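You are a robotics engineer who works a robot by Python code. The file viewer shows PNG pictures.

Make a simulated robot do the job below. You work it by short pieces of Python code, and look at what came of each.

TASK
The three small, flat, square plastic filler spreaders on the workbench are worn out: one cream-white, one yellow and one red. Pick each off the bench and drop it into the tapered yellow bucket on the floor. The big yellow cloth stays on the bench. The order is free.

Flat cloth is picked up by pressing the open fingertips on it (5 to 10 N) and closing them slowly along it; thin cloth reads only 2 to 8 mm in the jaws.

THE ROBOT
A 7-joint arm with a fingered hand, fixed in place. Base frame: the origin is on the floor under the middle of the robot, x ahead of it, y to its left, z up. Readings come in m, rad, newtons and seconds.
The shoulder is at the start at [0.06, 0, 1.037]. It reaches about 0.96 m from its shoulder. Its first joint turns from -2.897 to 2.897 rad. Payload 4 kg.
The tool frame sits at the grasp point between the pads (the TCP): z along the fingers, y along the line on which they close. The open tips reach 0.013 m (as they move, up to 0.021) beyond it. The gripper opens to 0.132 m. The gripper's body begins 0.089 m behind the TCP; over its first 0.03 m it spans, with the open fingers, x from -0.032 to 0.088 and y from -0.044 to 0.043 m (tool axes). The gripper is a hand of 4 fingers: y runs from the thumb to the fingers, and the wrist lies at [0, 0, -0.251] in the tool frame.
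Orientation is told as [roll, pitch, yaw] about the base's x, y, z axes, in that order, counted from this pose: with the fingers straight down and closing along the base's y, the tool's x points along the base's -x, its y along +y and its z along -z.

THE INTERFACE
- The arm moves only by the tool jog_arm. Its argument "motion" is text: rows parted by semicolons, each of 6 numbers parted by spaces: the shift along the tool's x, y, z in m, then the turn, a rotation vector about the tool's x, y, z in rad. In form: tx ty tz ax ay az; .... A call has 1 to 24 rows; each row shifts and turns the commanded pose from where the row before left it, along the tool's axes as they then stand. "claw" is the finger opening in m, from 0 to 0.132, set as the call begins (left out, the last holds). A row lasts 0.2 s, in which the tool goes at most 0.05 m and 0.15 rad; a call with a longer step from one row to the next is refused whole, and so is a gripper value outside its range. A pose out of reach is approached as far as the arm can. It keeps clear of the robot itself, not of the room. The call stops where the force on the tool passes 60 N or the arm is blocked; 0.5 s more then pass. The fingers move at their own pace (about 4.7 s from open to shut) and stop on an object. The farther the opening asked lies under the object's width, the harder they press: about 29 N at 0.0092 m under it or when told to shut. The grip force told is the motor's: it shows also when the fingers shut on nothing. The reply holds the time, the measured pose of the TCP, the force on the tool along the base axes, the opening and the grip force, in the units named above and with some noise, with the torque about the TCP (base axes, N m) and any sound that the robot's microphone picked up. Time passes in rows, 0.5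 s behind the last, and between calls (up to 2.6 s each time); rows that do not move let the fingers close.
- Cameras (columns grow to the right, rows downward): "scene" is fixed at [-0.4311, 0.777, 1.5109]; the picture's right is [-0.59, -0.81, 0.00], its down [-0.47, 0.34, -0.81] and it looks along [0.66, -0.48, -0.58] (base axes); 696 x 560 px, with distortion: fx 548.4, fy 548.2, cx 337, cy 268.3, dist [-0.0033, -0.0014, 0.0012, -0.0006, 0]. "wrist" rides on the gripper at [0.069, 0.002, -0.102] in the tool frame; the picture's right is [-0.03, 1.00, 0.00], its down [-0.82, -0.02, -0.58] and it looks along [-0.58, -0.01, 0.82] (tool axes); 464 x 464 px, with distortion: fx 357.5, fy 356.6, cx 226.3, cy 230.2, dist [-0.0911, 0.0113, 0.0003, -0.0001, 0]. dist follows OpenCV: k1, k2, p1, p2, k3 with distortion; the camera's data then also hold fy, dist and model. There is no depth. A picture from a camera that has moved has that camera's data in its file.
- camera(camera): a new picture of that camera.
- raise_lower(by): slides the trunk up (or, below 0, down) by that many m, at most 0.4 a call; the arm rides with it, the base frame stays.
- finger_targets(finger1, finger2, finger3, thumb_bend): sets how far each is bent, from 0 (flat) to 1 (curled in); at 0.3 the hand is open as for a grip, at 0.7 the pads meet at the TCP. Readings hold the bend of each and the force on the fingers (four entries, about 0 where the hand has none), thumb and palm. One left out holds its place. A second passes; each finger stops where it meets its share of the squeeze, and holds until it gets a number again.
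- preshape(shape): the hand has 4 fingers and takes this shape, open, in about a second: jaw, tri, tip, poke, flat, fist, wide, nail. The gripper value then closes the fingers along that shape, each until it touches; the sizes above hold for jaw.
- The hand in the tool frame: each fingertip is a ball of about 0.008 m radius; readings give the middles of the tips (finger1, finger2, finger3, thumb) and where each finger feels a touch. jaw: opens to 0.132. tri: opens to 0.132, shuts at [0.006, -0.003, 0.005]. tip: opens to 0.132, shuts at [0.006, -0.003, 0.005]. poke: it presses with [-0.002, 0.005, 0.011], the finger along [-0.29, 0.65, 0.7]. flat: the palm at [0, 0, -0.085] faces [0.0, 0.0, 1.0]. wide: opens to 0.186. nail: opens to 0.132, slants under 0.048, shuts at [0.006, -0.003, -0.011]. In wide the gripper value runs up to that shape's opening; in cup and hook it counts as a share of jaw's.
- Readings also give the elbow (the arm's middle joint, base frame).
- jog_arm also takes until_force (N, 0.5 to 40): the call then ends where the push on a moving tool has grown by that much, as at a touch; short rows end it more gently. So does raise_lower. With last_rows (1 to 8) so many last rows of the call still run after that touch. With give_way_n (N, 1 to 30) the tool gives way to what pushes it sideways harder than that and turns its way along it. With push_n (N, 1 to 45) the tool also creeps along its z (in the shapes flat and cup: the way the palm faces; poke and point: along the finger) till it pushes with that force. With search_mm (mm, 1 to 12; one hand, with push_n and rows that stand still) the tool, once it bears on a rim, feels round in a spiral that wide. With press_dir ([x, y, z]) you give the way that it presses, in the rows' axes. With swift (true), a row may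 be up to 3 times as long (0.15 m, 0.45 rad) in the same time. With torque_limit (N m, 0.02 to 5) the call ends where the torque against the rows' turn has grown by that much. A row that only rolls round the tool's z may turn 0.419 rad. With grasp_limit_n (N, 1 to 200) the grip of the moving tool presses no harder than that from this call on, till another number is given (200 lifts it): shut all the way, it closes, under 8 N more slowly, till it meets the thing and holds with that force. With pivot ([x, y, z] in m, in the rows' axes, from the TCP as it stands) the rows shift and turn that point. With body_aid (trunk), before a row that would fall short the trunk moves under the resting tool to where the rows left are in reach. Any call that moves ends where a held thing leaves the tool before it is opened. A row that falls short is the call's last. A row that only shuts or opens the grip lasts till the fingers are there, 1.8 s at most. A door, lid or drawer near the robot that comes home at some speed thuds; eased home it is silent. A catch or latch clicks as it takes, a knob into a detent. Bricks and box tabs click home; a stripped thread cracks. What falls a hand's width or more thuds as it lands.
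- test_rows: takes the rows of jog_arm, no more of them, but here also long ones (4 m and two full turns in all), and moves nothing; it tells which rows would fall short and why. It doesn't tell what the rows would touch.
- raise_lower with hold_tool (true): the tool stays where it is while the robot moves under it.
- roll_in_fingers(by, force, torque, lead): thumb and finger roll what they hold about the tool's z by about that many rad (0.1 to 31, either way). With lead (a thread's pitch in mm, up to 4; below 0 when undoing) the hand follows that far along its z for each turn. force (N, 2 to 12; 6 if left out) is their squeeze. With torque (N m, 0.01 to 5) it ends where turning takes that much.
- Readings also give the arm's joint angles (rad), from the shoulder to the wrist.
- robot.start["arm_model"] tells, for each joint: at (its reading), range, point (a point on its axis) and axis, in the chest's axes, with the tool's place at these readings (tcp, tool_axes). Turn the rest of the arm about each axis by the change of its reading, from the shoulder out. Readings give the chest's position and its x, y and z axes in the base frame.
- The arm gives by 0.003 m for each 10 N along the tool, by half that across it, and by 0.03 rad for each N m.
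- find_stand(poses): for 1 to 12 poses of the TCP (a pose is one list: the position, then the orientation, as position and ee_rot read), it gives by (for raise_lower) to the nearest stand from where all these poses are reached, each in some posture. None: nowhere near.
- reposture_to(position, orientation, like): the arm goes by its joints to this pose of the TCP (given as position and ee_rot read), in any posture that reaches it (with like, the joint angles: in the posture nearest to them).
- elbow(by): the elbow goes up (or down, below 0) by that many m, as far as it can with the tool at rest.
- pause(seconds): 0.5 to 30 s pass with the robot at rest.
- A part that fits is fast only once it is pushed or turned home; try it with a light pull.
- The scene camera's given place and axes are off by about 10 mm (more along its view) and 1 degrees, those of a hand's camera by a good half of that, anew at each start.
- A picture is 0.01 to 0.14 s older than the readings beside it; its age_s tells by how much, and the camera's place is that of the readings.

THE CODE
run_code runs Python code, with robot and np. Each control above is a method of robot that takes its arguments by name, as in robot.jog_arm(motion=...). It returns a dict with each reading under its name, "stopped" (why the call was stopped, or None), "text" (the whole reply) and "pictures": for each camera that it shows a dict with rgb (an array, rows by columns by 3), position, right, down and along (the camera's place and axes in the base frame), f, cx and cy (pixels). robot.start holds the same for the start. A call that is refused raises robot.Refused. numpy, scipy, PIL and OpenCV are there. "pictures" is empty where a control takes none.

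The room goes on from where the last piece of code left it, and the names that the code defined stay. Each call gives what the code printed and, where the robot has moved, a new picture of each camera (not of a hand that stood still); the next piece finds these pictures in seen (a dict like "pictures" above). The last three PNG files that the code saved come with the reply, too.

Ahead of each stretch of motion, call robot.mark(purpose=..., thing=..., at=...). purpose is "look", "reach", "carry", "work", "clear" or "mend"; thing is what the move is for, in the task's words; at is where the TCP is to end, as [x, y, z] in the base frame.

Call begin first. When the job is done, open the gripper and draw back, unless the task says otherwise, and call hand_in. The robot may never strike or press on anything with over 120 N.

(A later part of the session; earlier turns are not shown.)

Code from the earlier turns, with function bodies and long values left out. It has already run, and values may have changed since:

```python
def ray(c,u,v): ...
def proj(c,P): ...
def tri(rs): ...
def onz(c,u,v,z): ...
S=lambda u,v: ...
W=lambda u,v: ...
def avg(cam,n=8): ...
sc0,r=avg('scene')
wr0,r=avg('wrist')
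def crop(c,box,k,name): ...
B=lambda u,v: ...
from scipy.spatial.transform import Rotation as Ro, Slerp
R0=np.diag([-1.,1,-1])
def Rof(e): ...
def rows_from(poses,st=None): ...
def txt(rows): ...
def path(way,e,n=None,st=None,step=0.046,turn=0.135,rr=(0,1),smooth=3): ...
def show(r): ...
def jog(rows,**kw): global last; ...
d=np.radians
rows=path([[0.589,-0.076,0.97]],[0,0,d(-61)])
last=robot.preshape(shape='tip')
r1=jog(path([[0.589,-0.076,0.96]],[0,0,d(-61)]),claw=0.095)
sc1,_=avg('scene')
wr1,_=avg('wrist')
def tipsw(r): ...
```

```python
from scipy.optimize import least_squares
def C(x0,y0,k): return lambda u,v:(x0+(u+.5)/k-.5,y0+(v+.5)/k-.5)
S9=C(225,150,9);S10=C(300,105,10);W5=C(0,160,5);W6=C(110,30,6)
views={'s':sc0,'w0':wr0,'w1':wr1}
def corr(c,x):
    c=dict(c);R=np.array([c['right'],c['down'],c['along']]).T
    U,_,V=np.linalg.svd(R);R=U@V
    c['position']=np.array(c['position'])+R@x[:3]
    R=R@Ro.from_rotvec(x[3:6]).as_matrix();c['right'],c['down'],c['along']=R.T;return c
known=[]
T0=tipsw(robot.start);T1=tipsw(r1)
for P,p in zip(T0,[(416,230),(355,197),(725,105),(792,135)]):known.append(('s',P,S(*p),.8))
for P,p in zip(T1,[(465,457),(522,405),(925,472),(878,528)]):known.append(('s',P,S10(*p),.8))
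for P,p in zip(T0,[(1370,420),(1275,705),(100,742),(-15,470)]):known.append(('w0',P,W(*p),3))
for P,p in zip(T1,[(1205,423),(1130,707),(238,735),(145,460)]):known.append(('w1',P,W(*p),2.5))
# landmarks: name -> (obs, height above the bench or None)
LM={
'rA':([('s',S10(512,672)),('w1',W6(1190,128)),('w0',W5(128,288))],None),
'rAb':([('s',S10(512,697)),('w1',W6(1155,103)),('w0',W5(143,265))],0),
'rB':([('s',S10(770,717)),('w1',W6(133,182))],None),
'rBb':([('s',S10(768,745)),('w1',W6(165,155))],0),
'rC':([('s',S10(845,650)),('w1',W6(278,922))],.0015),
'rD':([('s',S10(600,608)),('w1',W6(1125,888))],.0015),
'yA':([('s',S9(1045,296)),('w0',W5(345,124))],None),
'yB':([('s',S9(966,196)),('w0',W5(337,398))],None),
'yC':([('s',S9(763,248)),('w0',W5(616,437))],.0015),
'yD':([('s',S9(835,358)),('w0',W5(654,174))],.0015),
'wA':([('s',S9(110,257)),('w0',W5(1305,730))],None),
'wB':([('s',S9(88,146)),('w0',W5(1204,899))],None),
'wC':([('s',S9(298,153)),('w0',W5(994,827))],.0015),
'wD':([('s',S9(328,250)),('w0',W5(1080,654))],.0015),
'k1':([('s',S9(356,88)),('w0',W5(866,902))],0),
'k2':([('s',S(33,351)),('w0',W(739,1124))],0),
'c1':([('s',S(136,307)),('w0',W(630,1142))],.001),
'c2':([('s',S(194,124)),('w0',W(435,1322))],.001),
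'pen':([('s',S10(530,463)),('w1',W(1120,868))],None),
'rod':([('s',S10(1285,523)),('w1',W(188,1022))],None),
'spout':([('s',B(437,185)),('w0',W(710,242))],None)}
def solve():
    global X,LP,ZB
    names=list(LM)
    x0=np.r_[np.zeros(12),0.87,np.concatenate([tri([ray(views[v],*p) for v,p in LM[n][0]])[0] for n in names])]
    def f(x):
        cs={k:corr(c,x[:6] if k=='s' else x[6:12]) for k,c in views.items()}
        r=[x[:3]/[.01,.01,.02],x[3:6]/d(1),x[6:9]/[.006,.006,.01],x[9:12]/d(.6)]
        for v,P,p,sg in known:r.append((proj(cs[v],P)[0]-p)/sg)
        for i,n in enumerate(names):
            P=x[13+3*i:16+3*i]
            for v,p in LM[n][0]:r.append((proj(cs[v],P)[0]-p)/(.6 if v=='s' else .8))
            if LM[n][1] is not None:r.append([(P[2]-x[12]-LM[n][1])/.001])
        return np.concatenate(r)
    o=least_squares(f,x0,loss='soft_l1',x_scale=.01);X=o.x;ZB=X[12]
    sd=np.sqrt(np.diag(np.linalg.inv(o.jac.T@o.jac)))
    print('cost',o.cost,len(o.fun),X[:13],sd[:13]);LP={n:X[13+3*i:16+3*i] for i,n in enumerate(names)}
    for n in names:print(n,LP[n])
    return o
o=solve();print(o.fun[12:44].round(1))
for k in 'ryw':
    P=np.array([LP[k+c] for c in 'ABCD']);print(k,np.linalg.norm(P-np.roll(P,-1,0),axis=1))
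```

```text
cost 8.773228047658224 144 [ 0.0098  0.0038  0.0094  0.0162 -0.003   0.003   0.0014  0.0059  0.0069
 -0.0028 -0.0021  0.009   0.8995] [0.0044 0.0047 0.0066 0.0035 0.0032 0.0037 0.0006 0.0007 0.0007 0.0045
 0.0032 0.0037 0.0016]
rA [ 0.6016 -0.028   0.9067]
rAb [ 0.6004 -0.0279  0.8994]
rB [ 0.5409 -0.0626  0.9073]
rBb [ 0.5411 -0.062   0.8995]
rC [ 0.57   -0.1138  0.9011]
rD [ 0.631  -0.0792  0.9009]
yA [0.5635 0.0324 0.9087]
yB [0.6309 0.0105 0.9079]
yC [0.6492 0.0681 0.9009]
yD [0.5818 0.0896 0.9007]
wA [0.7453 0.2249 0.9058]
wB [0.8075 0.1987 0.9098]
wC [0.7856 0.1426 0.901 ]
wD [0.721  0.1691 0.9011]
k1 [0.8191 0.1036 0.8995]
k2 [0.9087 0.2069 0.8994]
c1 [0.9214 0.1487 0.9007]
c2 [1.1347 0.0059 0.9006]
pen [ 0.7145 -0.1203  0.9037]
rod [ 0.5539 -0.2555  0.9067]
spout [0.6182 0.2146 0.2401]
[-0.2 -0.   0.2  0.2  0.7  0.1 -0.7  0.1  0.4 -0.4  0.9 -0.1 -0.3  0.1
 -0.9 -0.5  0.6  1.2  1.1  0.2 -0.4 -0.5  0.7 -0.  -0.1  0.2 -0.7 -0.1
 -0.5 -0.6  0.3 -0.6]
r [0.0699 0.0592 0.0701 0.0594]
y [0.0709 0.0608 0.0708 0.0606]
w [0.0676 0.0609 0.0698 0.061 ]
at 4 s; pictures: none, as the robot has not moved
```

```python
def geom(k):
    A,Bp,Cp,D=[LP[k+c][:2] for c in 'ABCD']
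    e=(A-Bp)+(D-Cp);e/=np.linalg.norm(e);m=(A+Bp)/2;n=np.array([e[1],-e[0]]);cen=(A+Bp+Cp+D)/4
    if n@(cen-m)<0:n=-n
    return cen-0.03*n,e,n
m,e,n=geom('r');g=m+0.027*n;yaw=np.arctan2(n[1],n[0]);print(g,np.degrees(yaw))
robot.mark(purpose='reach',thing='red filler spreader',at=[g[0],g[1],0.913])
jog(path([[g[0],g[1],0.920]],[0,0,yaw],n=3),claw=0.087)
r2=jog([[0,0,0.002,0,0,0]]*6,until_force=2.0)
```

```text
[ 0.5844 -0.0683] -60.360333726515954
clock: 4.6
position: [0.584, -0.0678, 0.9192]
ee_rot: [-0.003, 0.002, -1.052]
wrist_force: [-0.6, -0.4, 0.1]
moment: [-0.04, 0.03, -0.03]
width: 0.0839
grip_force: 0.0
shape: tip
bend: [0.44, 0.44, 0.44, 0.45]
finger forces: [0.1, 0.0, 0.1, 0.1, 0.0, 0.0]
fingertips: [[0.0182, 0.0493, 0.0058], [-0.0183, 0.0505, 0.0049], [-0.0181, -0.0503, 0.0056], [0.0185, -0.0511, 0.0051]]
joint angles: [-0.007, 0.588, -0.195, 1.585, 0.129, 0.986, -0.747]
elbow: [0.2954, -0.0049, 1.3256]
joints allow a turn about the tool's z of: [4.363, -3.142]
trunk travel left (down, up): [-0.482, 0.108]
chest position: [-0.0003, -0.0004, 1.0353]
chest axes: [[1.0, 0.0002, -0.0001], [-0.0002, 1.0, 0.0], [0.0001, 0.0, 1.0]]
clock: 6.0
position: [0.5838, -0.0684, 0.9151]
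ee_rot: [-0.002, 0.002, -1.052]
wrist_force: [-0.4, -0.4, 1.3]
moment: [-0.01, -0.04, -0.01]
width: 0.0842
grip_force: 0.2
shape: tip
bend: [0.44, 0.44, 0.44, 0.45]
finger forces: [0.4, 0.8, 0.0, 0.1, 0.0, 0.1]
fingertips: [[0.0179, 0.0515, 0.005], [-0.0183, 0.0514, 0.0052], [-0.0181, -0.0507, 0.0046], [0.0185, -0.0511, 0.0051]]
touch: [[0.0171, 0.0536, 0.0149], [-0.0187, 0.0541, 0.014], -, -]
joint angles: [-0.005, 0.595, -0.194, 1.588, 0.131, 0.972, -0.747]
elbow: [0.2988, -0.0074, 1.3235]
joints allow a turn about the tool's z of: [4.363, -3.142]
trunk travel left (down, up): [-0.482, 0.108]
chest position: [-0.0004, -0.0004, 1.0353]
chest axes: [[1.0, 0.0002, -0.0001], [-0.0002, 1.0, 0.0], [0.0001, 0.0, 1.0]]
stopped in row 4: the force on the tool changed by as much as was asked; the commanded pose now lies on the row's line, as far along as the tool got
at 6 s; pictures: scene, wrist
```

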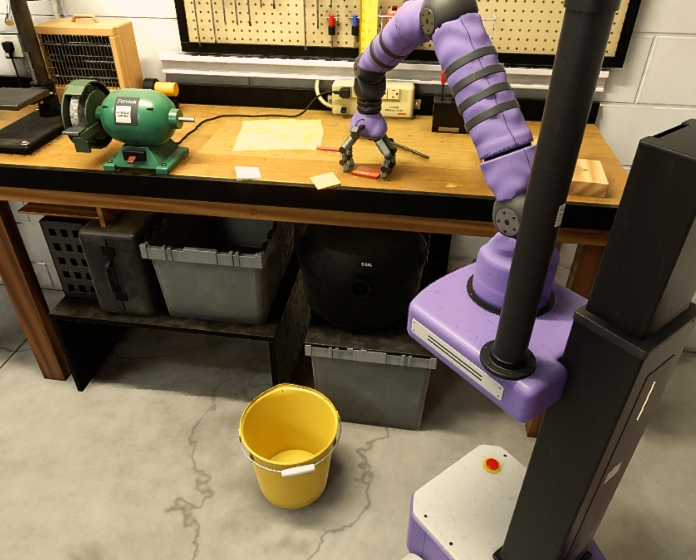

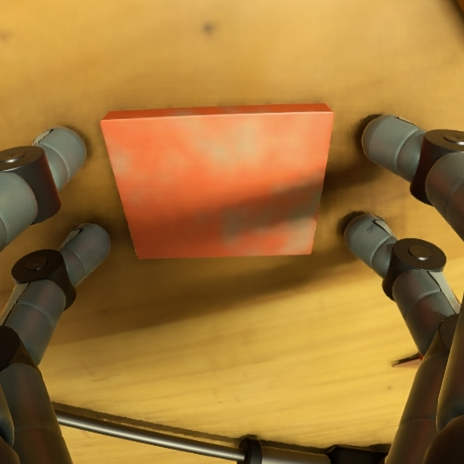

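```python
wr2,_=avg('wrist',4);crop(wr2,(0,60,464,320),3,'a.png')
robot.mark(purpose='reach',thing='red filler spreader',at=[g[0],g[1],0.914])
r3=jog([[0]*6]*6,claw=0.055,grasp_limit_n=8,push_n=3)
```

```text
clock: 8.2
position: [0.5844, -0.0678, 0.9152]
ee_rot: [-0.002, 0.0, -1.052]
wrist_force: [-1.1, -0.5, 3.3]
mean force: [-0.65, -0.11, 3.95]
moment: [0.07, -0.03, -0.03]
width: 0.06
grip_force: 8.3
shape: tip
bend: [0.5, 0.54, 0.54, 0.51]
finger forces: [6.5, 6.5, 6.0, 0.0, 6.6, 0.0]
fingertips: [[0.0179, 0.0406, 0.0053], [-0.0178, 0.0352, 0.0049], [-0.0185, -0.0347, 0.005], [0.0184, -0.039, 0.0054]]
touch: [[0.0189, 0.036, 0.008], [-0.0162, 0.0347, 0.0126], [-0.0207, -0.0355, 0.0148], [0.0188, -0.0344, 0.0079]]
joint angles: [-0.005, 0.592, -0.194, 1.592, 0.131, 0.974, -0.747]
elbow: [0.295, -0.0059, 1.3246]
joints allow a turn about the tool's z of: [4.363, -3.142]
trunk travel left (down, up): [-0.482, 0.108]
chest position: [-0.0005, -0.0003, 1.0353]
chest axes: [[1.0, 0.0002, 0.0], [-0.0002, 1.0, 0.0], [0.0, 0.0, 1.0]]
at 8 s; pictures: scene, wrist, a.png
```

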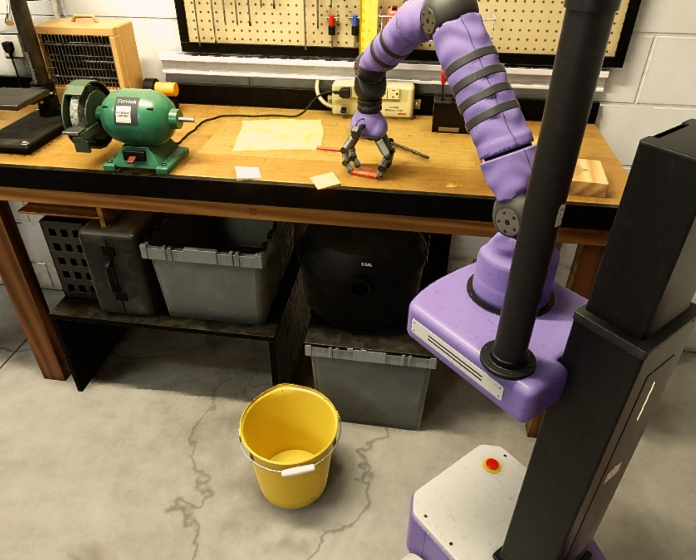

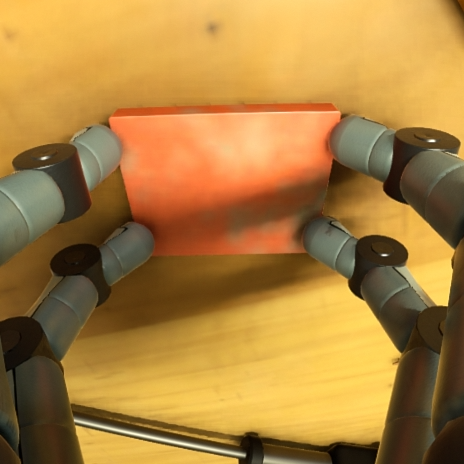

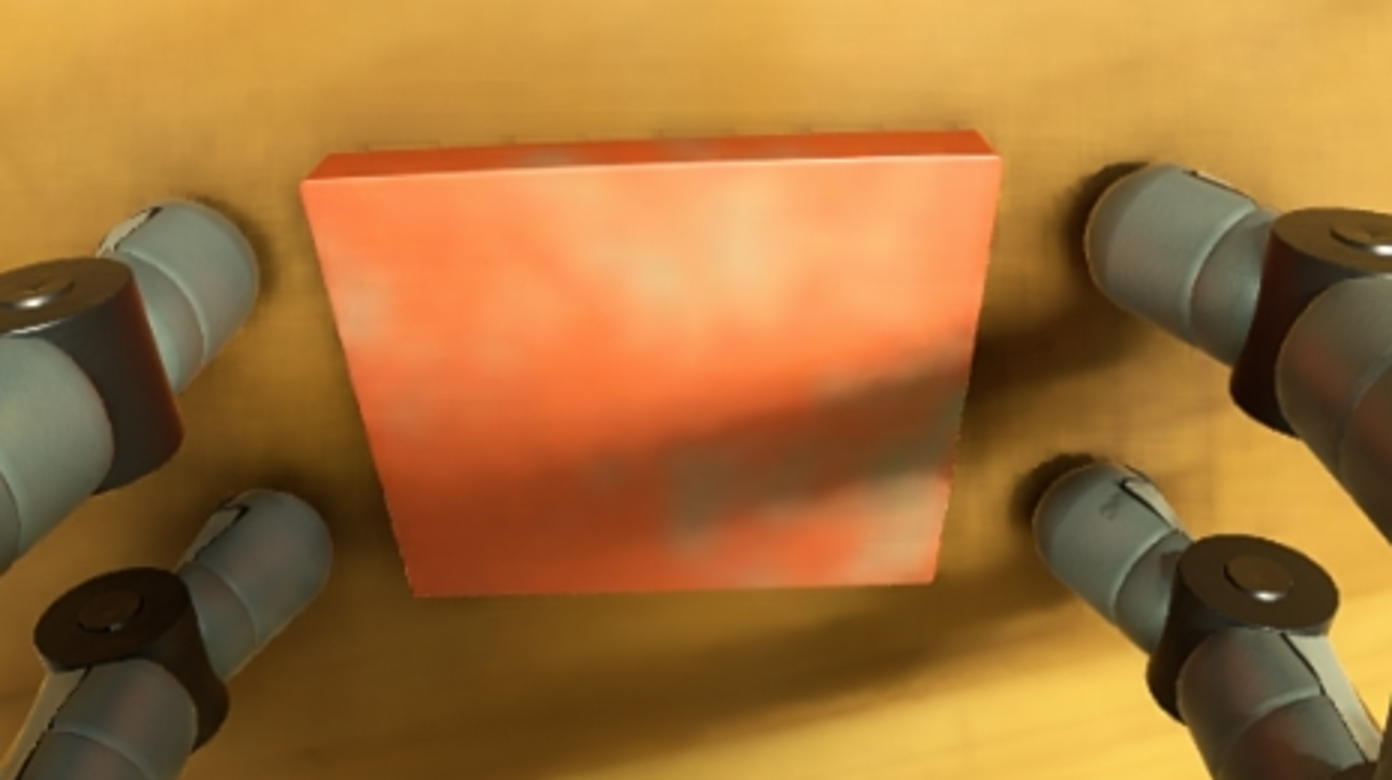

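```python
robot.mark(purpose='carry',thing='red filler spreader',at=[g[0],g[1],0.95])
r4=jog([[0,0,-z,0,0,0] for z in (0.004,0.007,0.008,0.008,0.008)])
```

```text
clock: 9.4
position: [0.5835, -0.0676, 0.95]
ee_rot: [-0.002, 0.0, -1.052]
wrist_force: [0.8, 0.0, -0.6]
moment: [0.02, 0.0, -0.01]
width: 0.0552
grip_force: 0.0
shape: tip
bend: [0.53, 0.54, 0.53, 0.53]
finger forces: [0.0, 0.0, 0.0, 0.0, 0.0, 0.0]
fingertips: [[0.0179, 0.0358, 0.0043], [-0.0178, 0.0352, 0.0049], [-0.0176, -0.036, 0.0045], [0.0175, -0.0361, 0.0055]]
joint angles: [-0.009, 0.552, -0.197, 1.546, 0.119, 1.056, -0.737]
elbow: [0.2831, -0.005, 1.331]
joints allow a turn about the tool's z of: [4.363, -3.142]
trunk travel left (down, up): [-0.482, 0.108]
chest position: [-0.0004, -0.0003, 1.0353]
chest axes: [[1.0, 0.0002, -0.0001], [-0.0002, 1.0, -0.0001], [0.0001, 0.0001, 1.0]]
stopped in row 5: the held thing left the tool; the commanded pose is now the measured one
at 9 s; pictures: scene, wrist
```

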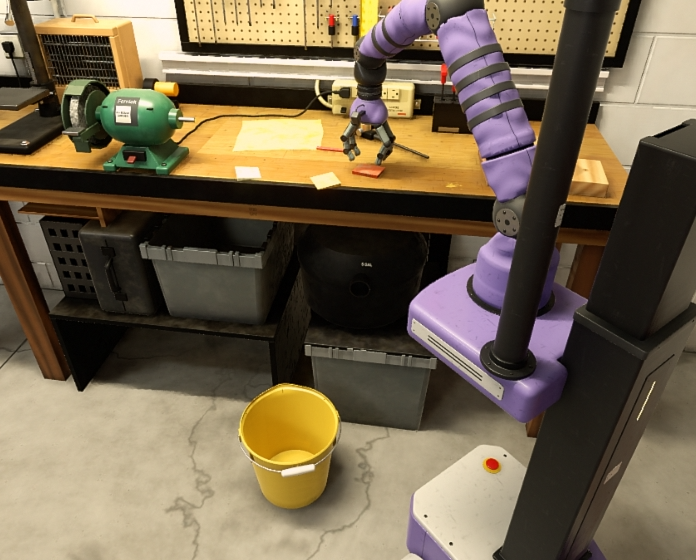

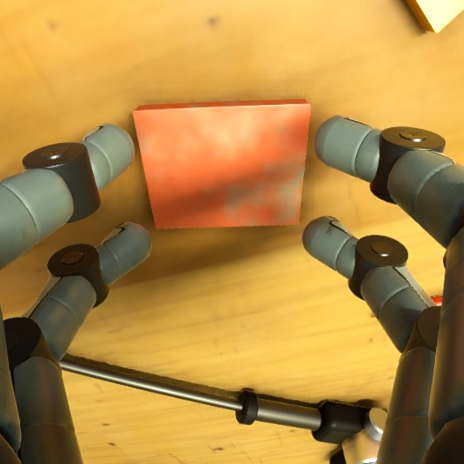

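```python
wr3,_=avg('wrist');sc3,_=avg('scene')
crop(wr3,(0,0,464,320),3,'a.png');crop(sc3,(325,100,415,190),12,'b.png');crop(wr3,(290,100,464,300),6,'c.png')
W2=C(0,60,3);views['w2']=wr2
for n,p in dict(rA=(1002,156),rAb=(976,129),rB=(301,183),rBb=(330,154),rC=(413,597),rD=(934,582)).items():LM[n][0].append(('w2',W2(*p)))
LM['pen'][0].append(('w2',(391,364)))
for P,p in zip(tipsw(r2),[(1166,243),(1095,525),(270,551),(182,277)]):known.append(('w2',P,W2(*p),2.5))
for n in ['rC','rD']:LM[n]=(LM[n][0],None)
o=solve()
for k in 'ryw':
    P=np.array([LP[k+c] for c in 'ABCD']);print(k,np.linalg.norm(P-np.roll(P,-1,0),axis=1))
```

```text
cost 20.472181126343205 164 [ 0.0062  0.0045  0.0174  0.0188  0.0001  0.003   0.002   0.0055  0.007
 -0.0047 -0.0075  0.0066  0.9016] [0.0042 0.0042 0.0058 0.0029 0.003  0.0032 0.0005 0.0005 0.0006 0.0029
 0.0023 0.003  0.0013]
rA [ 0.6004 -0.0282  0.9092]
rAb [ 0.5993 -0.0282  0.9017]
rB [ 0.5407 -0.0622  0.9099]
rBb [ 0.541  -0.0616  0.9017]
rC [ 0.5691 -0.1123  0.9045]
rD [ 0.6291 -0.0786  0.9036]
yA [0.5631 0.0315 0.9103]
yB [0.6308 0.0094 0.9093]
yC [0.6483 0.0671 0.903 ]
yD [0.5811 0.0888 0.9028]
wA [0.7438 0.2232 0.9074]
wB [0.8057 0.1971 0.9116]
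wC [0.7839 0.1412 0.903 ]
wD [0.7194 0.1678 0.9031]
k1 [0.8174 0.1022 0.9016]
k2 [0.9061 0.205  0.9015]
c1 [0.9192 0.147  0.9029]
c2 [1.1328 0.004  0.9027]
pen [ 0.7123 -0.1202  0.9045]
rod [ 0.5534 -0.2541  0.9084]
spout [0.6191 0.2101 0.2444]
r [0.0686 0.0578 0.0688 0.0582]
y [0.0712 0.0607 0.0706 0.0605]
w [0.0673 0.0606 0.0697 0.0607]
at 10 s; pictures: a.png, b.png, c.png
```

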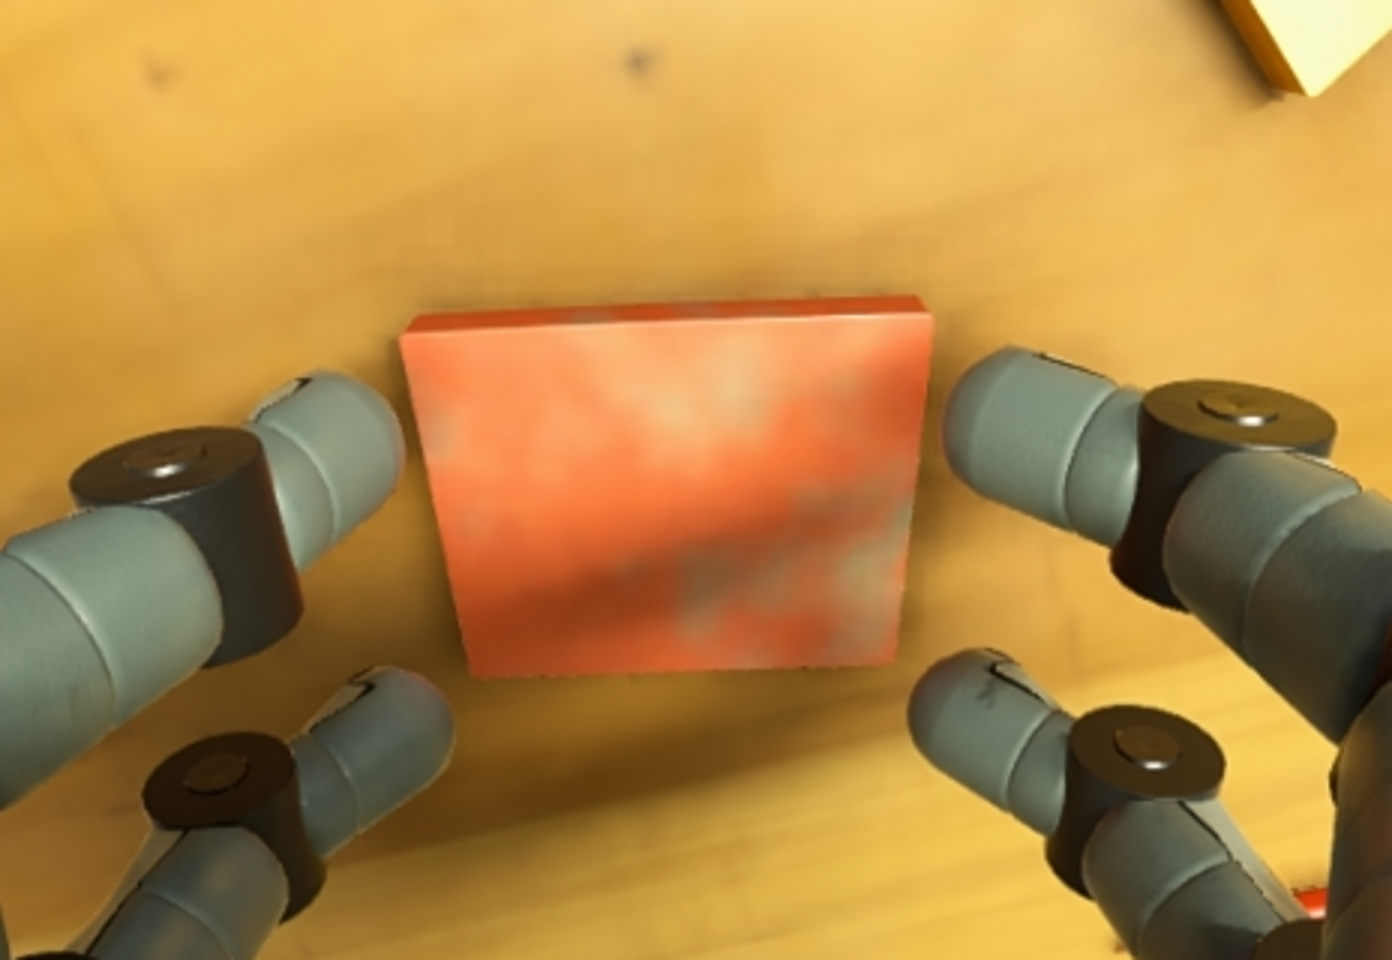

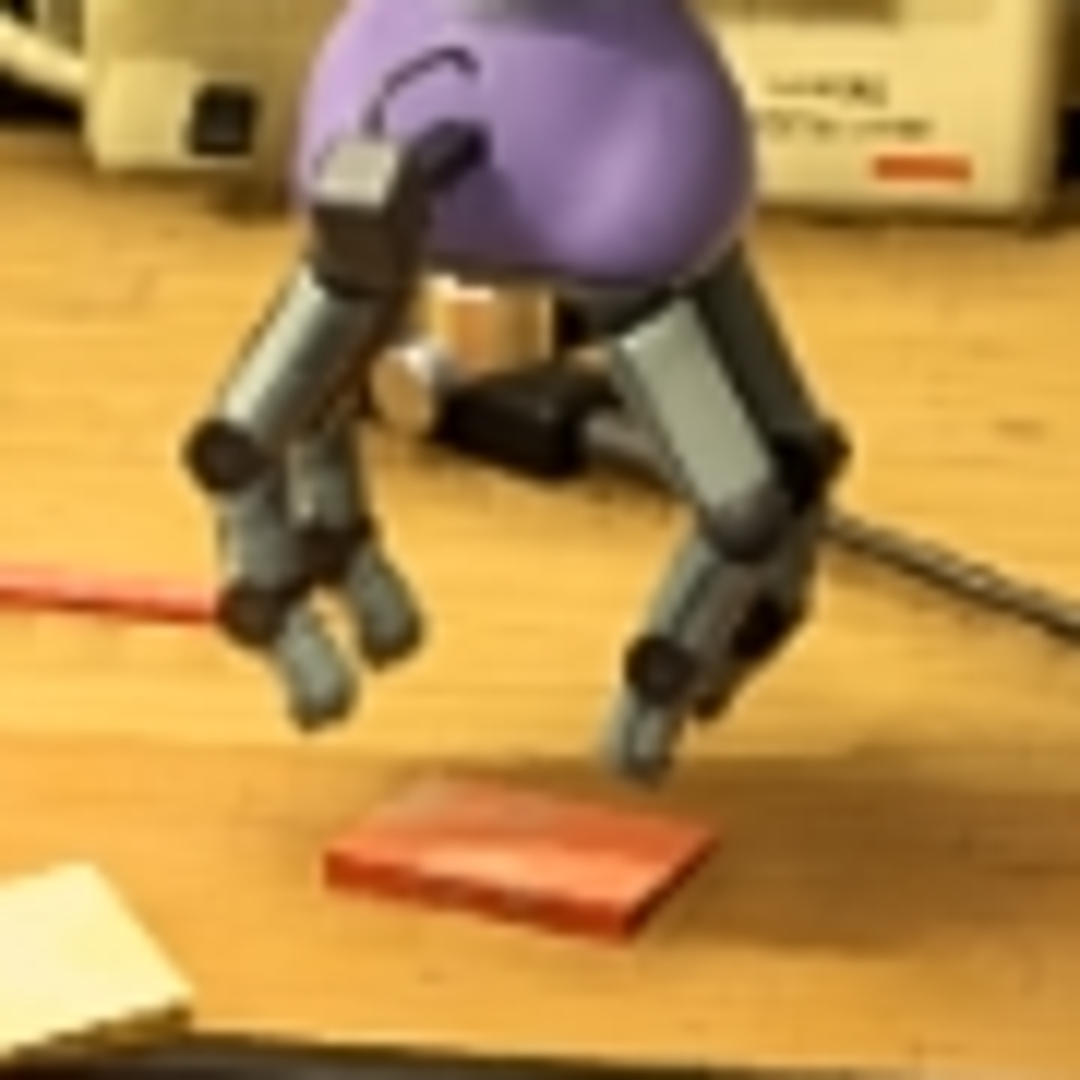

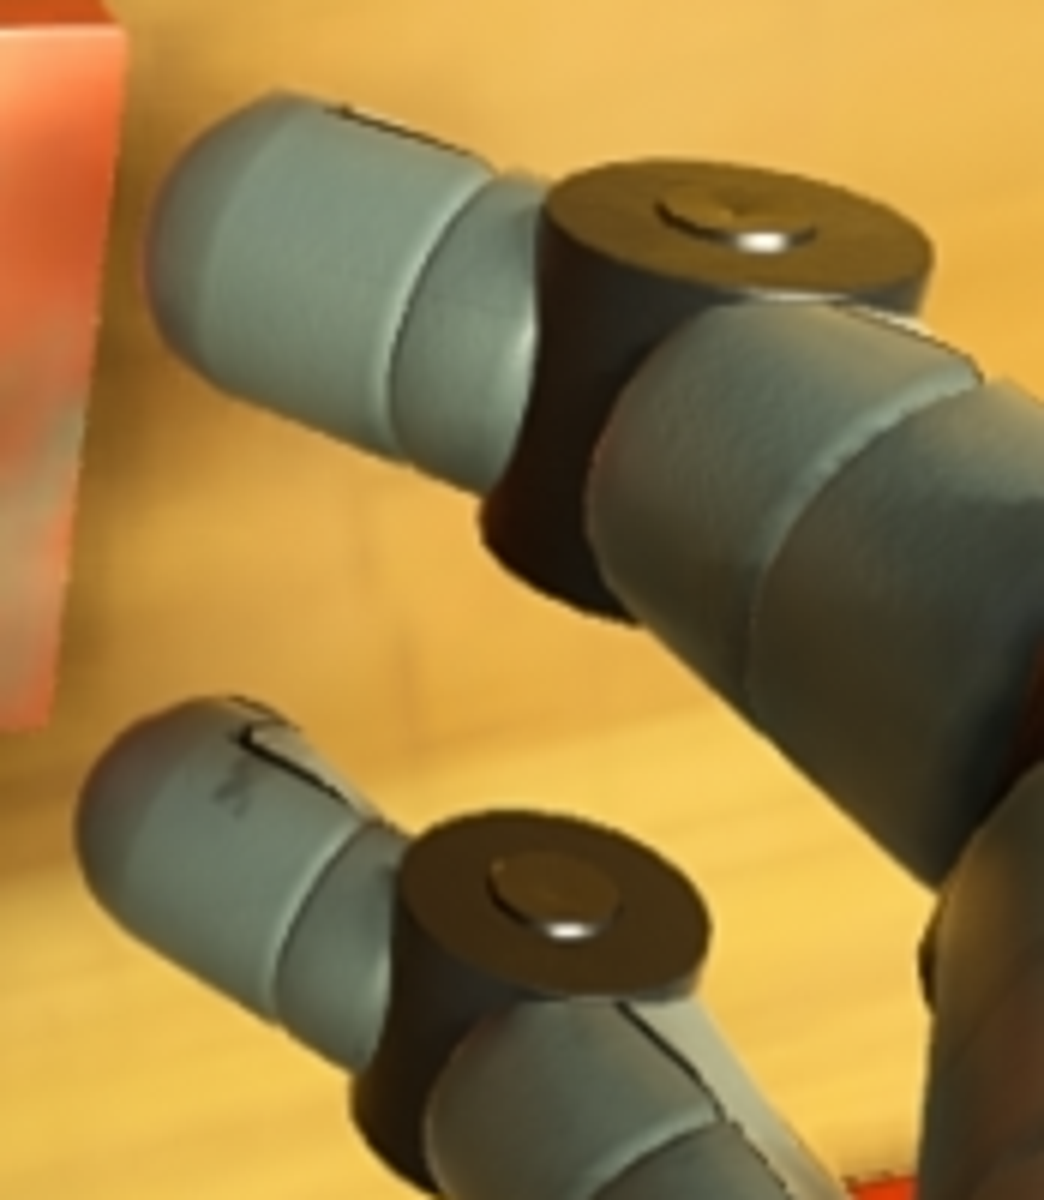

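```python
views['w3']=wr3
S12=C(325,100,12)
LM['k3']=([('w3',W(638,61)),('w2',(209,28))],0)
LM['yA'][0].append(('w3',W(1310,96)))
LM['yAb']=([('w3',W(1280,91)),('s',S9(1043,319)),('w0',W5(360,105))],0)
for n,p,q,h in [('qA',(933,313),(325,853),None),('qAb',(917,295),(326,884),0),('qB',(400,336),(630,905),None),('qBb',(416,316),(627,940),0),('qC',(472,677),(722,828),None),('qD',(895,663),(430,775),None)]:
    LM[n]=([('w3',W(*p)),('s',S12(*q))],h)
for P,p in zip(tipsw(r4),[(1020,428),(970,712),(392,730),(326,450)]):known.append(('w3',P,W(*p),2.5))
o=solve()
for k in 'rqyw':
    P=np.array([LP[k+c] for c in 'ABCD']);print(k,np.linalg.norm(P-np.roll(P,-1,0),axis=1))
cs=corr(sc0,X[:6]);cw=corr(wr0,X[6:12])
def line2(pa,pb):
    # 3D line from two image segments
    ns=[];ds=[]
    for c,(p,q) in ((cs,pa),(cw,pb)):
        o_,a=ray(c,*p);_,b=ray(c,*q);nn=np.cross(a,b);nn/=np.linalg.norm(nn);ns.append(nn);ds.append(nn@o_)
    return ns,ds
for nm,pa,pb in [('wood',(S9(0,256),S9(1529,358)),(W5(192,0),W5(1399,818))),('strip',(S9(0,288),S9(1529,393)),(W5(322,0),W5(1399,760)))]:
    print(nm,[onz(cs,*p,ZB) for p in pa],[onz(cw,*p,ZB) for p in pb])
    A=onz(cw,*pb[0],ZB);Bq=onz(cw,*pb[1],ZB);t=(Bq-A)[:2];t/=np.linalg.norm(t);nn=np.array([t[1],-t[0]]);print(t,nn,[onz(cs,*p,ZB)[:2]@nn for p in pa],A[:2]@nn)
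im=wr0['rgb'].astype(float)/255
crop({'rgb':(im**0.5*255).astype(np.uint8)},(0,100,420,420),3,'a.png')
im=sc0['rgb'].astype(float)/255
crop({'rgb':(im**0.55*255).astype(np.uint8)},(0,120,696,300),2,'b.png')
crop({'rgb':(im**0.55*255).astype(np.uint8)},(540,150,660,260),8,'c.png')
```

```text
cost 227.67657638697773 212 [ 0.0079  0.006   0.0151  0.0196 -0.0013  0.0025  0.0012  0.005   0.0068
 -0.0064 -0.0065  0.0036  0.9011] [0.0046 0.0045 0.0067 0.003  0.0033 0.0031 0.0005 0.0005 0.0007 0.0032
 0.0023 0.0032 0.0013]
rA [ 0.5994 -0.0282  0.9097]
rAb [ 0.5985 -0.0282  0.9017]
rB [ 0.54   -0.0623  0.9101]
rBb [ 0.5403 -0.0619  0.9014]
rC [ 0.5685 -0.1122  0.9048]
rD [ 0.6284 -0.0784  0.9038]
yA [0.6306 0.0107 0.9072]
yB [0.6322 0.0084 0.9086]
yC [0.6495 0.0666 0.9025]
yD [0.5819 0.0881 0.9023]
wA [0.745  0.2233 0.9069]
wB [0.8071 0.1973 0.9112]
wC [0.7854 0.1412 0.9026]
wD [0.7205 0.1677 0.9026]
k1 [0.8192 0.1021 0.9011]
k2 [0.9079 0.2055 0.9011]
c1 [0.9213 0.1474 0.9024]
c2 [1.1367 0.0041 0.9023]
pen [ 0.7118 -0.1199  0.9045]
rod [ 0.5533 -0.254   0.909 ]
spout [0.6213 0.2094 0.241 ]
k3 [ 0.5578 -0.0265  0.9011]
yAb [0.6305 0.0104 0.9   ]
qA [ 0.6052 -0.0336  0.909 ]
qAb [ 0.6045 -0.0338  0.9013]
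qB [ 0.5455 -0.0686  0.9094]
qBb [ 0.5457 -0.0683  0.9012]
qC [ 0.5748 -0.1197  0.903 ]
qD [ 0.6347 -0.0842  0.9034]
r [0.0685 0.0577 0.0687 0.0583]
q [0.0693 0.0592 0.0696 0.0588]
y [0.0031 0.061  0.0709 0.0916]
w [0.0675 0.0608 0.07   0.0609]
wood [array([0.7754, 0.2428, 0.9011]), array([ 0.4699, -0.0618,  0.9011])] [array([0.5399, 0.0026, 0.9011]), array([0.787 , 0.2502, 0.9011])]
[0.7062 0.708 ] [ 0.708  -0.7062] [np.float64(0.377554949746546), np.float64(0.37634220376691047)] 0.3804683534055915
strip [array([0.7565, 0.2522, 0.9011]), array([ 0.4539, -0.0479,  0.9011])] [array([0.5413, 0.0289, 0.9011]), array([0.7636, 0.2488, 0.9011])]
[0.711  0.7032] [ 0.7032 -0.711 ] [np.float64(0.3525803191324318), np.float64(0.3532930678352803)] 0.360056871005152
at 10 s; pictures: a.png, b.png, c.png
```

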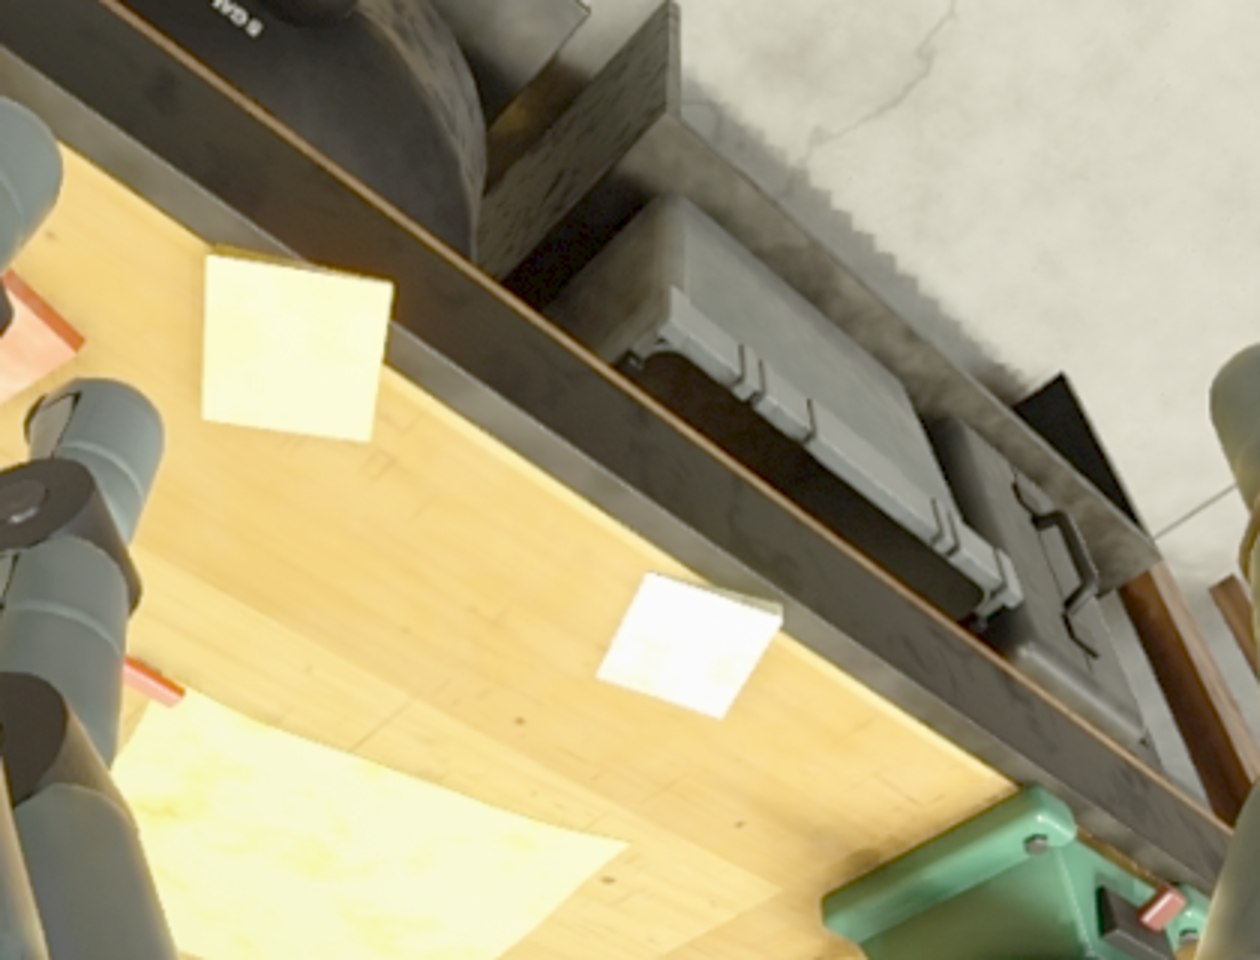

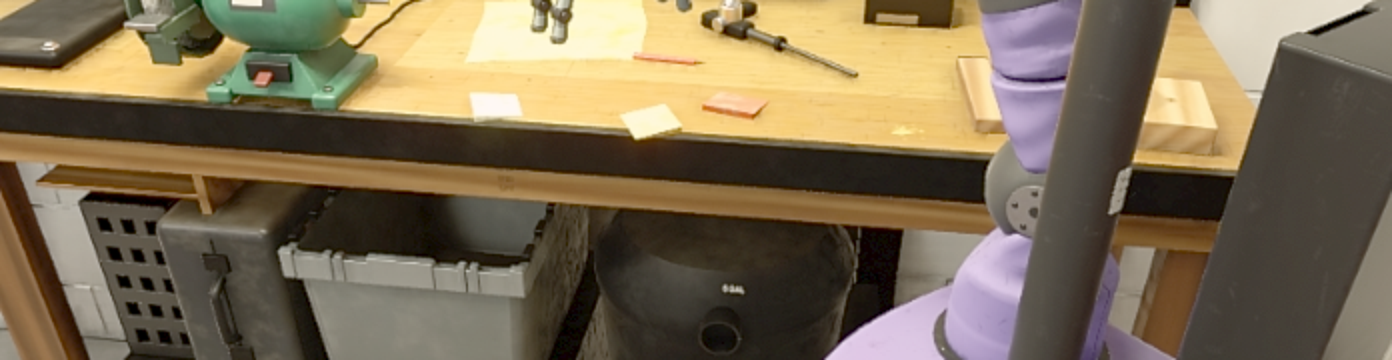

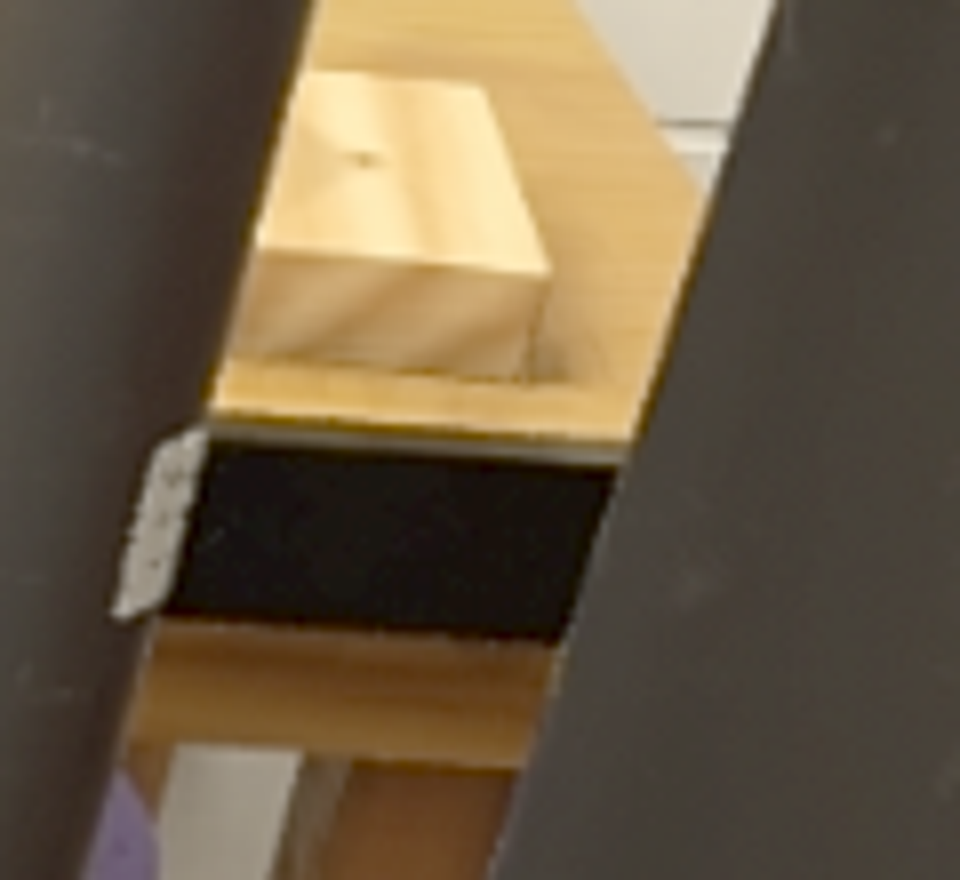

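```python
LM['yA']=(LM['yA'][0][:2],None);LM['yB'][0].append(('w3',W(1310,96)));del LM['yAb']
import io,contextlib
with contextlib.redirect_stdout(io.StringIO()): o=solve()
print(o.cost,X[:13])
m,e,n=geom('q');g=m+0.031*n;yaw=np.arctan2(n[1],n[0]);print(g,np.degrees(yaw))
robot.mark(purpose='mend',thing='red filler spreader',at=[g[0],g[1],0.93])
last=robot.preshape(shape='nail');show(last)
r5=jog(path([[g[0],g[1],0.933]],[0,0,yaw],n=9),claw=0.078)
```

```text
34.92243021183719 [ 0.0058  0.0031  0.0198  0.0182  0.0006  0.0023  0.0012  0.0054  0.0067
 -0.0034 -0.0062  0.0057  0.9019]
[ 0.5906 -0.0773] -59.690938117688525
stopped None
clock 10.4
position [0.5837, -0.0676, 0.9497]
ee_rot [-0.003, 0.002, -1.052]
wrist_force [0.2, 0.2, 1.3]
width 0.1246
grip_force 0.1
bend [0.3, 0.3, 0.3, 0.33]
finger forces [0.0, 0.0, 0.1, 0.0, 0.0, 0.1]
fingertips [[0.0181, 0.0739, 0.0042], [-0.0185, 0.0725, 0.0053], [-0.0176, -0.0737, 0.0052], [0.0182, -0.0716, 0.0061]]
joint angles [-0.009, 0.553, -0.197, 1.545, 0.117, 1.058, -0.737]
clock: 12.6
position: [0.5911, -0.0782, 0.9331]
ee_rot: [-0.003, 0.001, -1.044]
wrist_force: [-0.3, -0.8, 0.3]
moment: [0.01, 0.02, 0.02]
width: 0.0782
grip_force: 0.1
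shape: nail
bend: [0.47, 0.46, 0.47, 0.46]
finger forces: [0.0, 0.0, 0.0, 0.1, 0.0, 0.1]
fingertips: [[0.0184, 0.0457, 0.0045], [-0.0175, 0.0474, 0.0057], [-0.0183, -0.0467, 0.0053], [0.0175, -0.0475, 0.005]]
joint angles: [0.014, 0.593, -0.192, 1.529, 0.124, 1.035, -0.763]
elbow: [0.2921, -0.0096, 1.3219]
joints allow a turn about the tool's z of: [4.363, -2.967]
trunk travel left (down, up): [-0.482, 0.108]
chest position: [-0.0003, -0.0004, 1.0353]
chest axes: [[1.0, 0.0002, -0.0002], [-0.0002, 1.0, 0.0], [0.0002, 0.0, 1.0]]
at 13 s; pictures: scene, wrist
```

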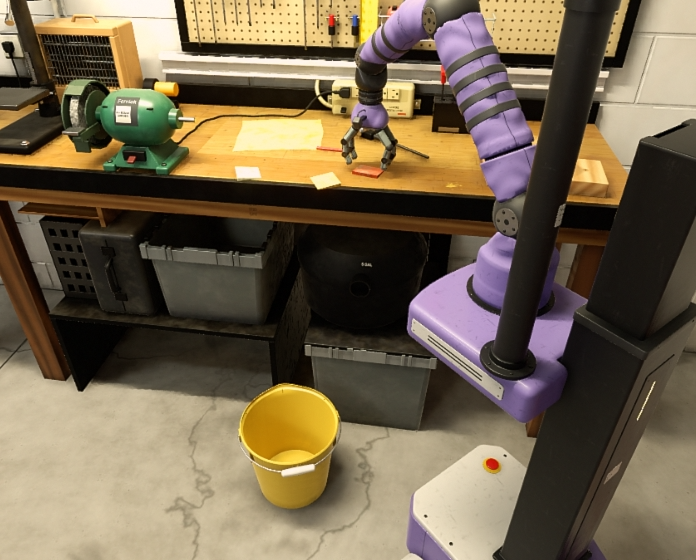

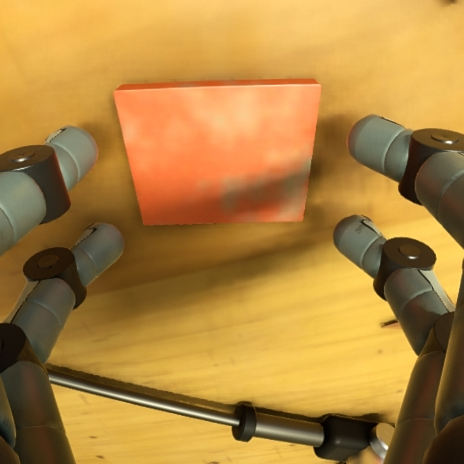

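```python
g=m+0.0235*n
robot.mark(purpose='mend',thing='red filler spreader',at=[g[0],g[1],0.915])
rows=path([[g[0],g[1],0.921]],[0,0,yaw],n=3)+[[0,0,0.002,0,0,0]]*5
r6=jog(rows,until_force=3.0,grasp_limit_n=2.5)
wr4,_=avg('wrist',4);crop(wr4,(0,60,464,320),3,'a.png')
```

```text
clock: 14.8
position: [0.5877, -0.0688, 0.9137]
ee_rot: [0.006, -0.003, -1.046]
wrist_force: [-0.3, 0.5, 2.6]
moment: [0.0, 0.05, 0.01]
width: 0.0781
grip_force: 0.0
shape: nail
bend: [0.47, 0.46, 0.46, 0.46]
finger forces: [0.1, 0.0, 1.4, 0.0, 0.0, 0.0]
fingertips: [[0.0184, 0.0457, 0.0045], [-0.0175, 0.0474, 0.0057], [-0.0181, -0.0468, 0.0051], [0.0178, -0.0472, 0.005]]
touch: [-, -, [-0.0168, -0.0494, 0.014], -]
joint angles: [0.003, 0.597, -0.185, 1.585, 0.127, 0.965, -0.754]
elbow: [0.2968, -0.0073, 1.3188]
joints allow a turn about the tool's z of: [4.363, -3.142]
trunk travel left (down, up): [-0.482, 0.108]
chest position: [-0.0003, -0.0003, 1.0353]
chest axes: [[1.0, 0.0002, -0.0002], [-0.0002, 1.0, -0.0001], [0.0002, 0.0001, 1.0]]
stopped in row 8: the force on the tool changed by as much as was asked; the commanded pose now lies on the row's line, as far along as the tool got
at 15 s; pictures: scene, wrist, a.png
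```

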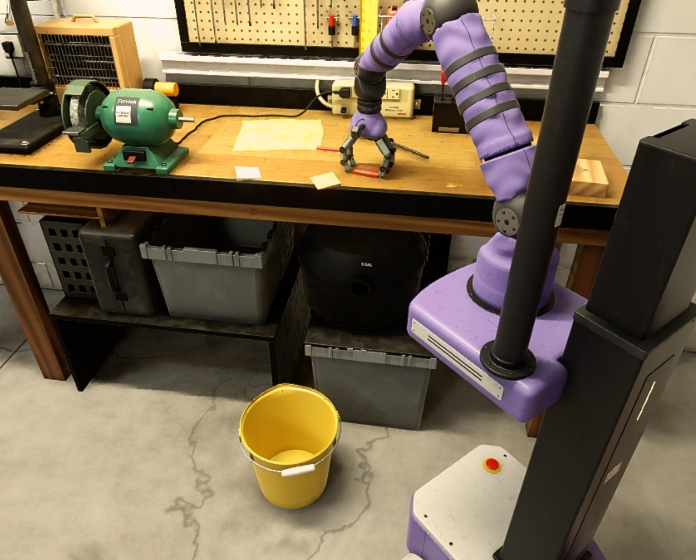

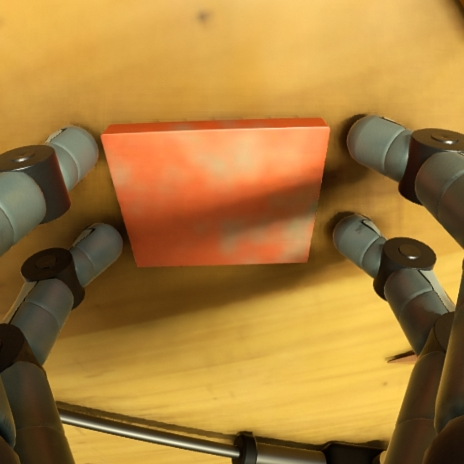

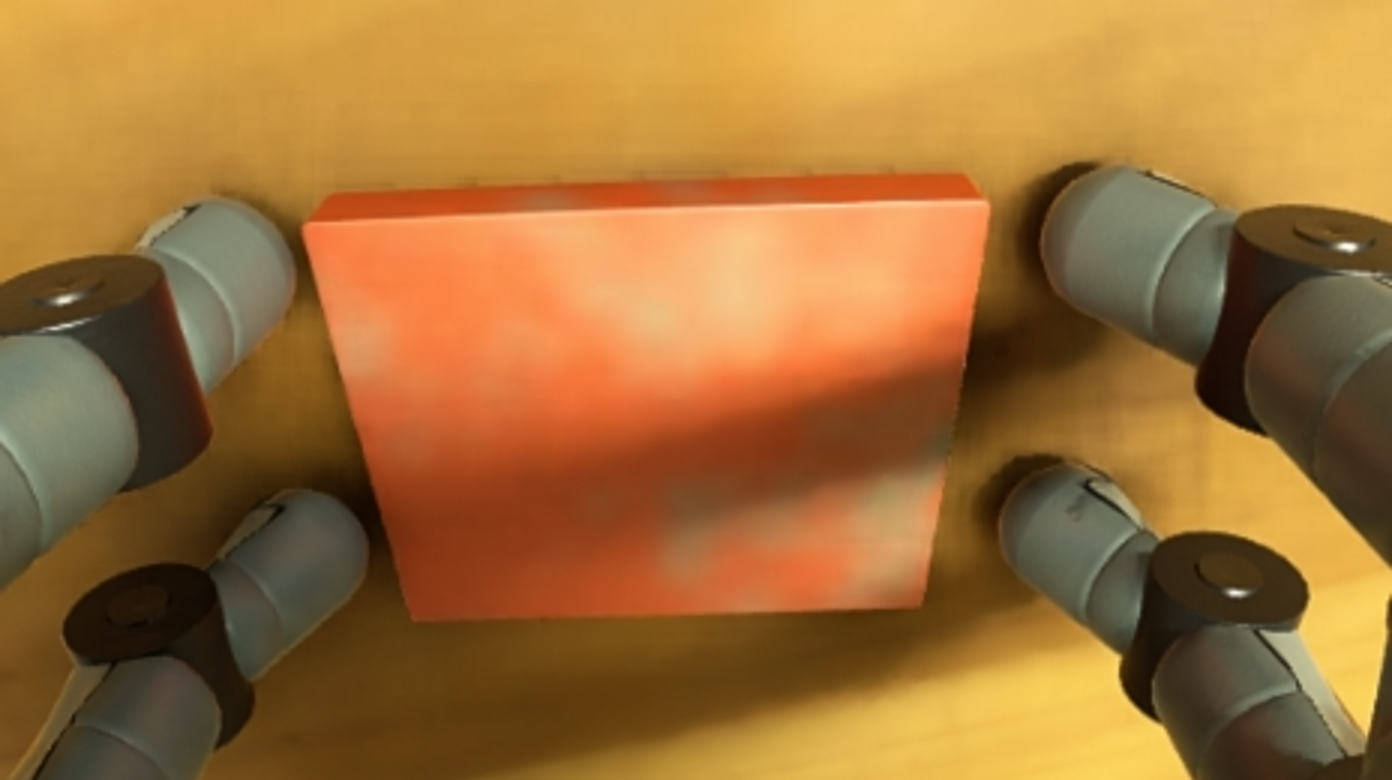

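```python
c=corr(wr4,X[6:12]);Rt=Rof(r6['ee_rot'])
for p in [(303,224),(990,200)]:print(Rt.T@(onz(c,*W2(*p),0.909)-r6['position']))
jog([[-0.0007,0,0.0008,0,-0.014,0]])
last=robot.finger_targets(finger1=0.56,thumb_bend=0.56);print(last['text'])
```

```text
[ 0.0221 -0.0379  0.0044]
[0.0221 0.0313 0.0048]
clock: 15.4
position: [0.5873, -0.0692, 0.9135]
ee_rot: [0.007, -0.014, -1.045]
wrist_force: [0.6, -0.5, 3.3]
moment: [-0.07, 0.06, -0.05]
width: 0.0783
grip_force: 0.0
shape: nail
bend: [0.47, 0.46, 0.46, 0.46]
finger forces: [0.5, 0.1, 2.3, 0.0, 0.1, 0.0]
fingertips: [[0.0184, 0.0457, 0.0045], [-0.0175, 0.0474, 0.0057], [-0.0181, -0.0468, 0.0051], [0.0178, -0.0472, 0.005]]
touch: [[0.0237, 0.0478, 0.0139], -, [-0.0149, -0.0493, 0.014], -]
joint angles: [0.0, 0.593, -0.187, 1.592, 0.122, 0.955, -0.75]
elbow: [0.2928, -0.007, 1.3228]
joints allow a turn about the tool's z of: [4.363, -3.142]
trunk travel left (down, up): [-0.482, 0.108]
chest position: [-0.0005, -0.0003, 1.0354]
chest axes: [[1.0, 0.0002, 0.0], [-0.0002, 1.0, 0.0], [0.0, 0.0, 1.0]]
clock: 16.2
position: [0.5875, -0.0691, 0.9135]
ee_rot: [0.007, -0.014, -1.045]
wrist_force: [-0.2, 0.6, 2.7]
mean force: [0.41, 0.14, 2.82]
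moment: [-0.05, 0.11, 0.0]
width: 0.0695
grip_force: 1.8
shape: fingers
bend: [0.48, 0.46, 0.46, 0.51]
finger forces: [1.2, 0.1, 2.2, 0.0, 0.7, 0.0]
fingertips: [[0.018, 0.045, 0.0058], [-0.0175, 0.0474, 0.0057], [-0.0181, -0.0468, 0.0051], [0.0172, -0.0396, 0.0061]]
touch: [[0.0201, 0.0424, 0.0102], -, [-0.0147, -0.0482, 0.0138], [0.0179, -0.0333, 0.0062]]
joint angles: [0.0, 0.593, -0.187, 1.592, 0.122, 0.955, -0.75]
elbow: [0.2947, -0.0085, 1.3225]
trunk travel left (down, up): [-0.482, 0.108]
chest position: [-0.0004, -0.0003, 1.0353]
chest axes: [[1.0, 0.0002, -0.0001], [-0.0002, 1.0, -0.0001], [0.0001, 0.0001, 1.0]]
at 16 s; pictures: scene, wrist
```

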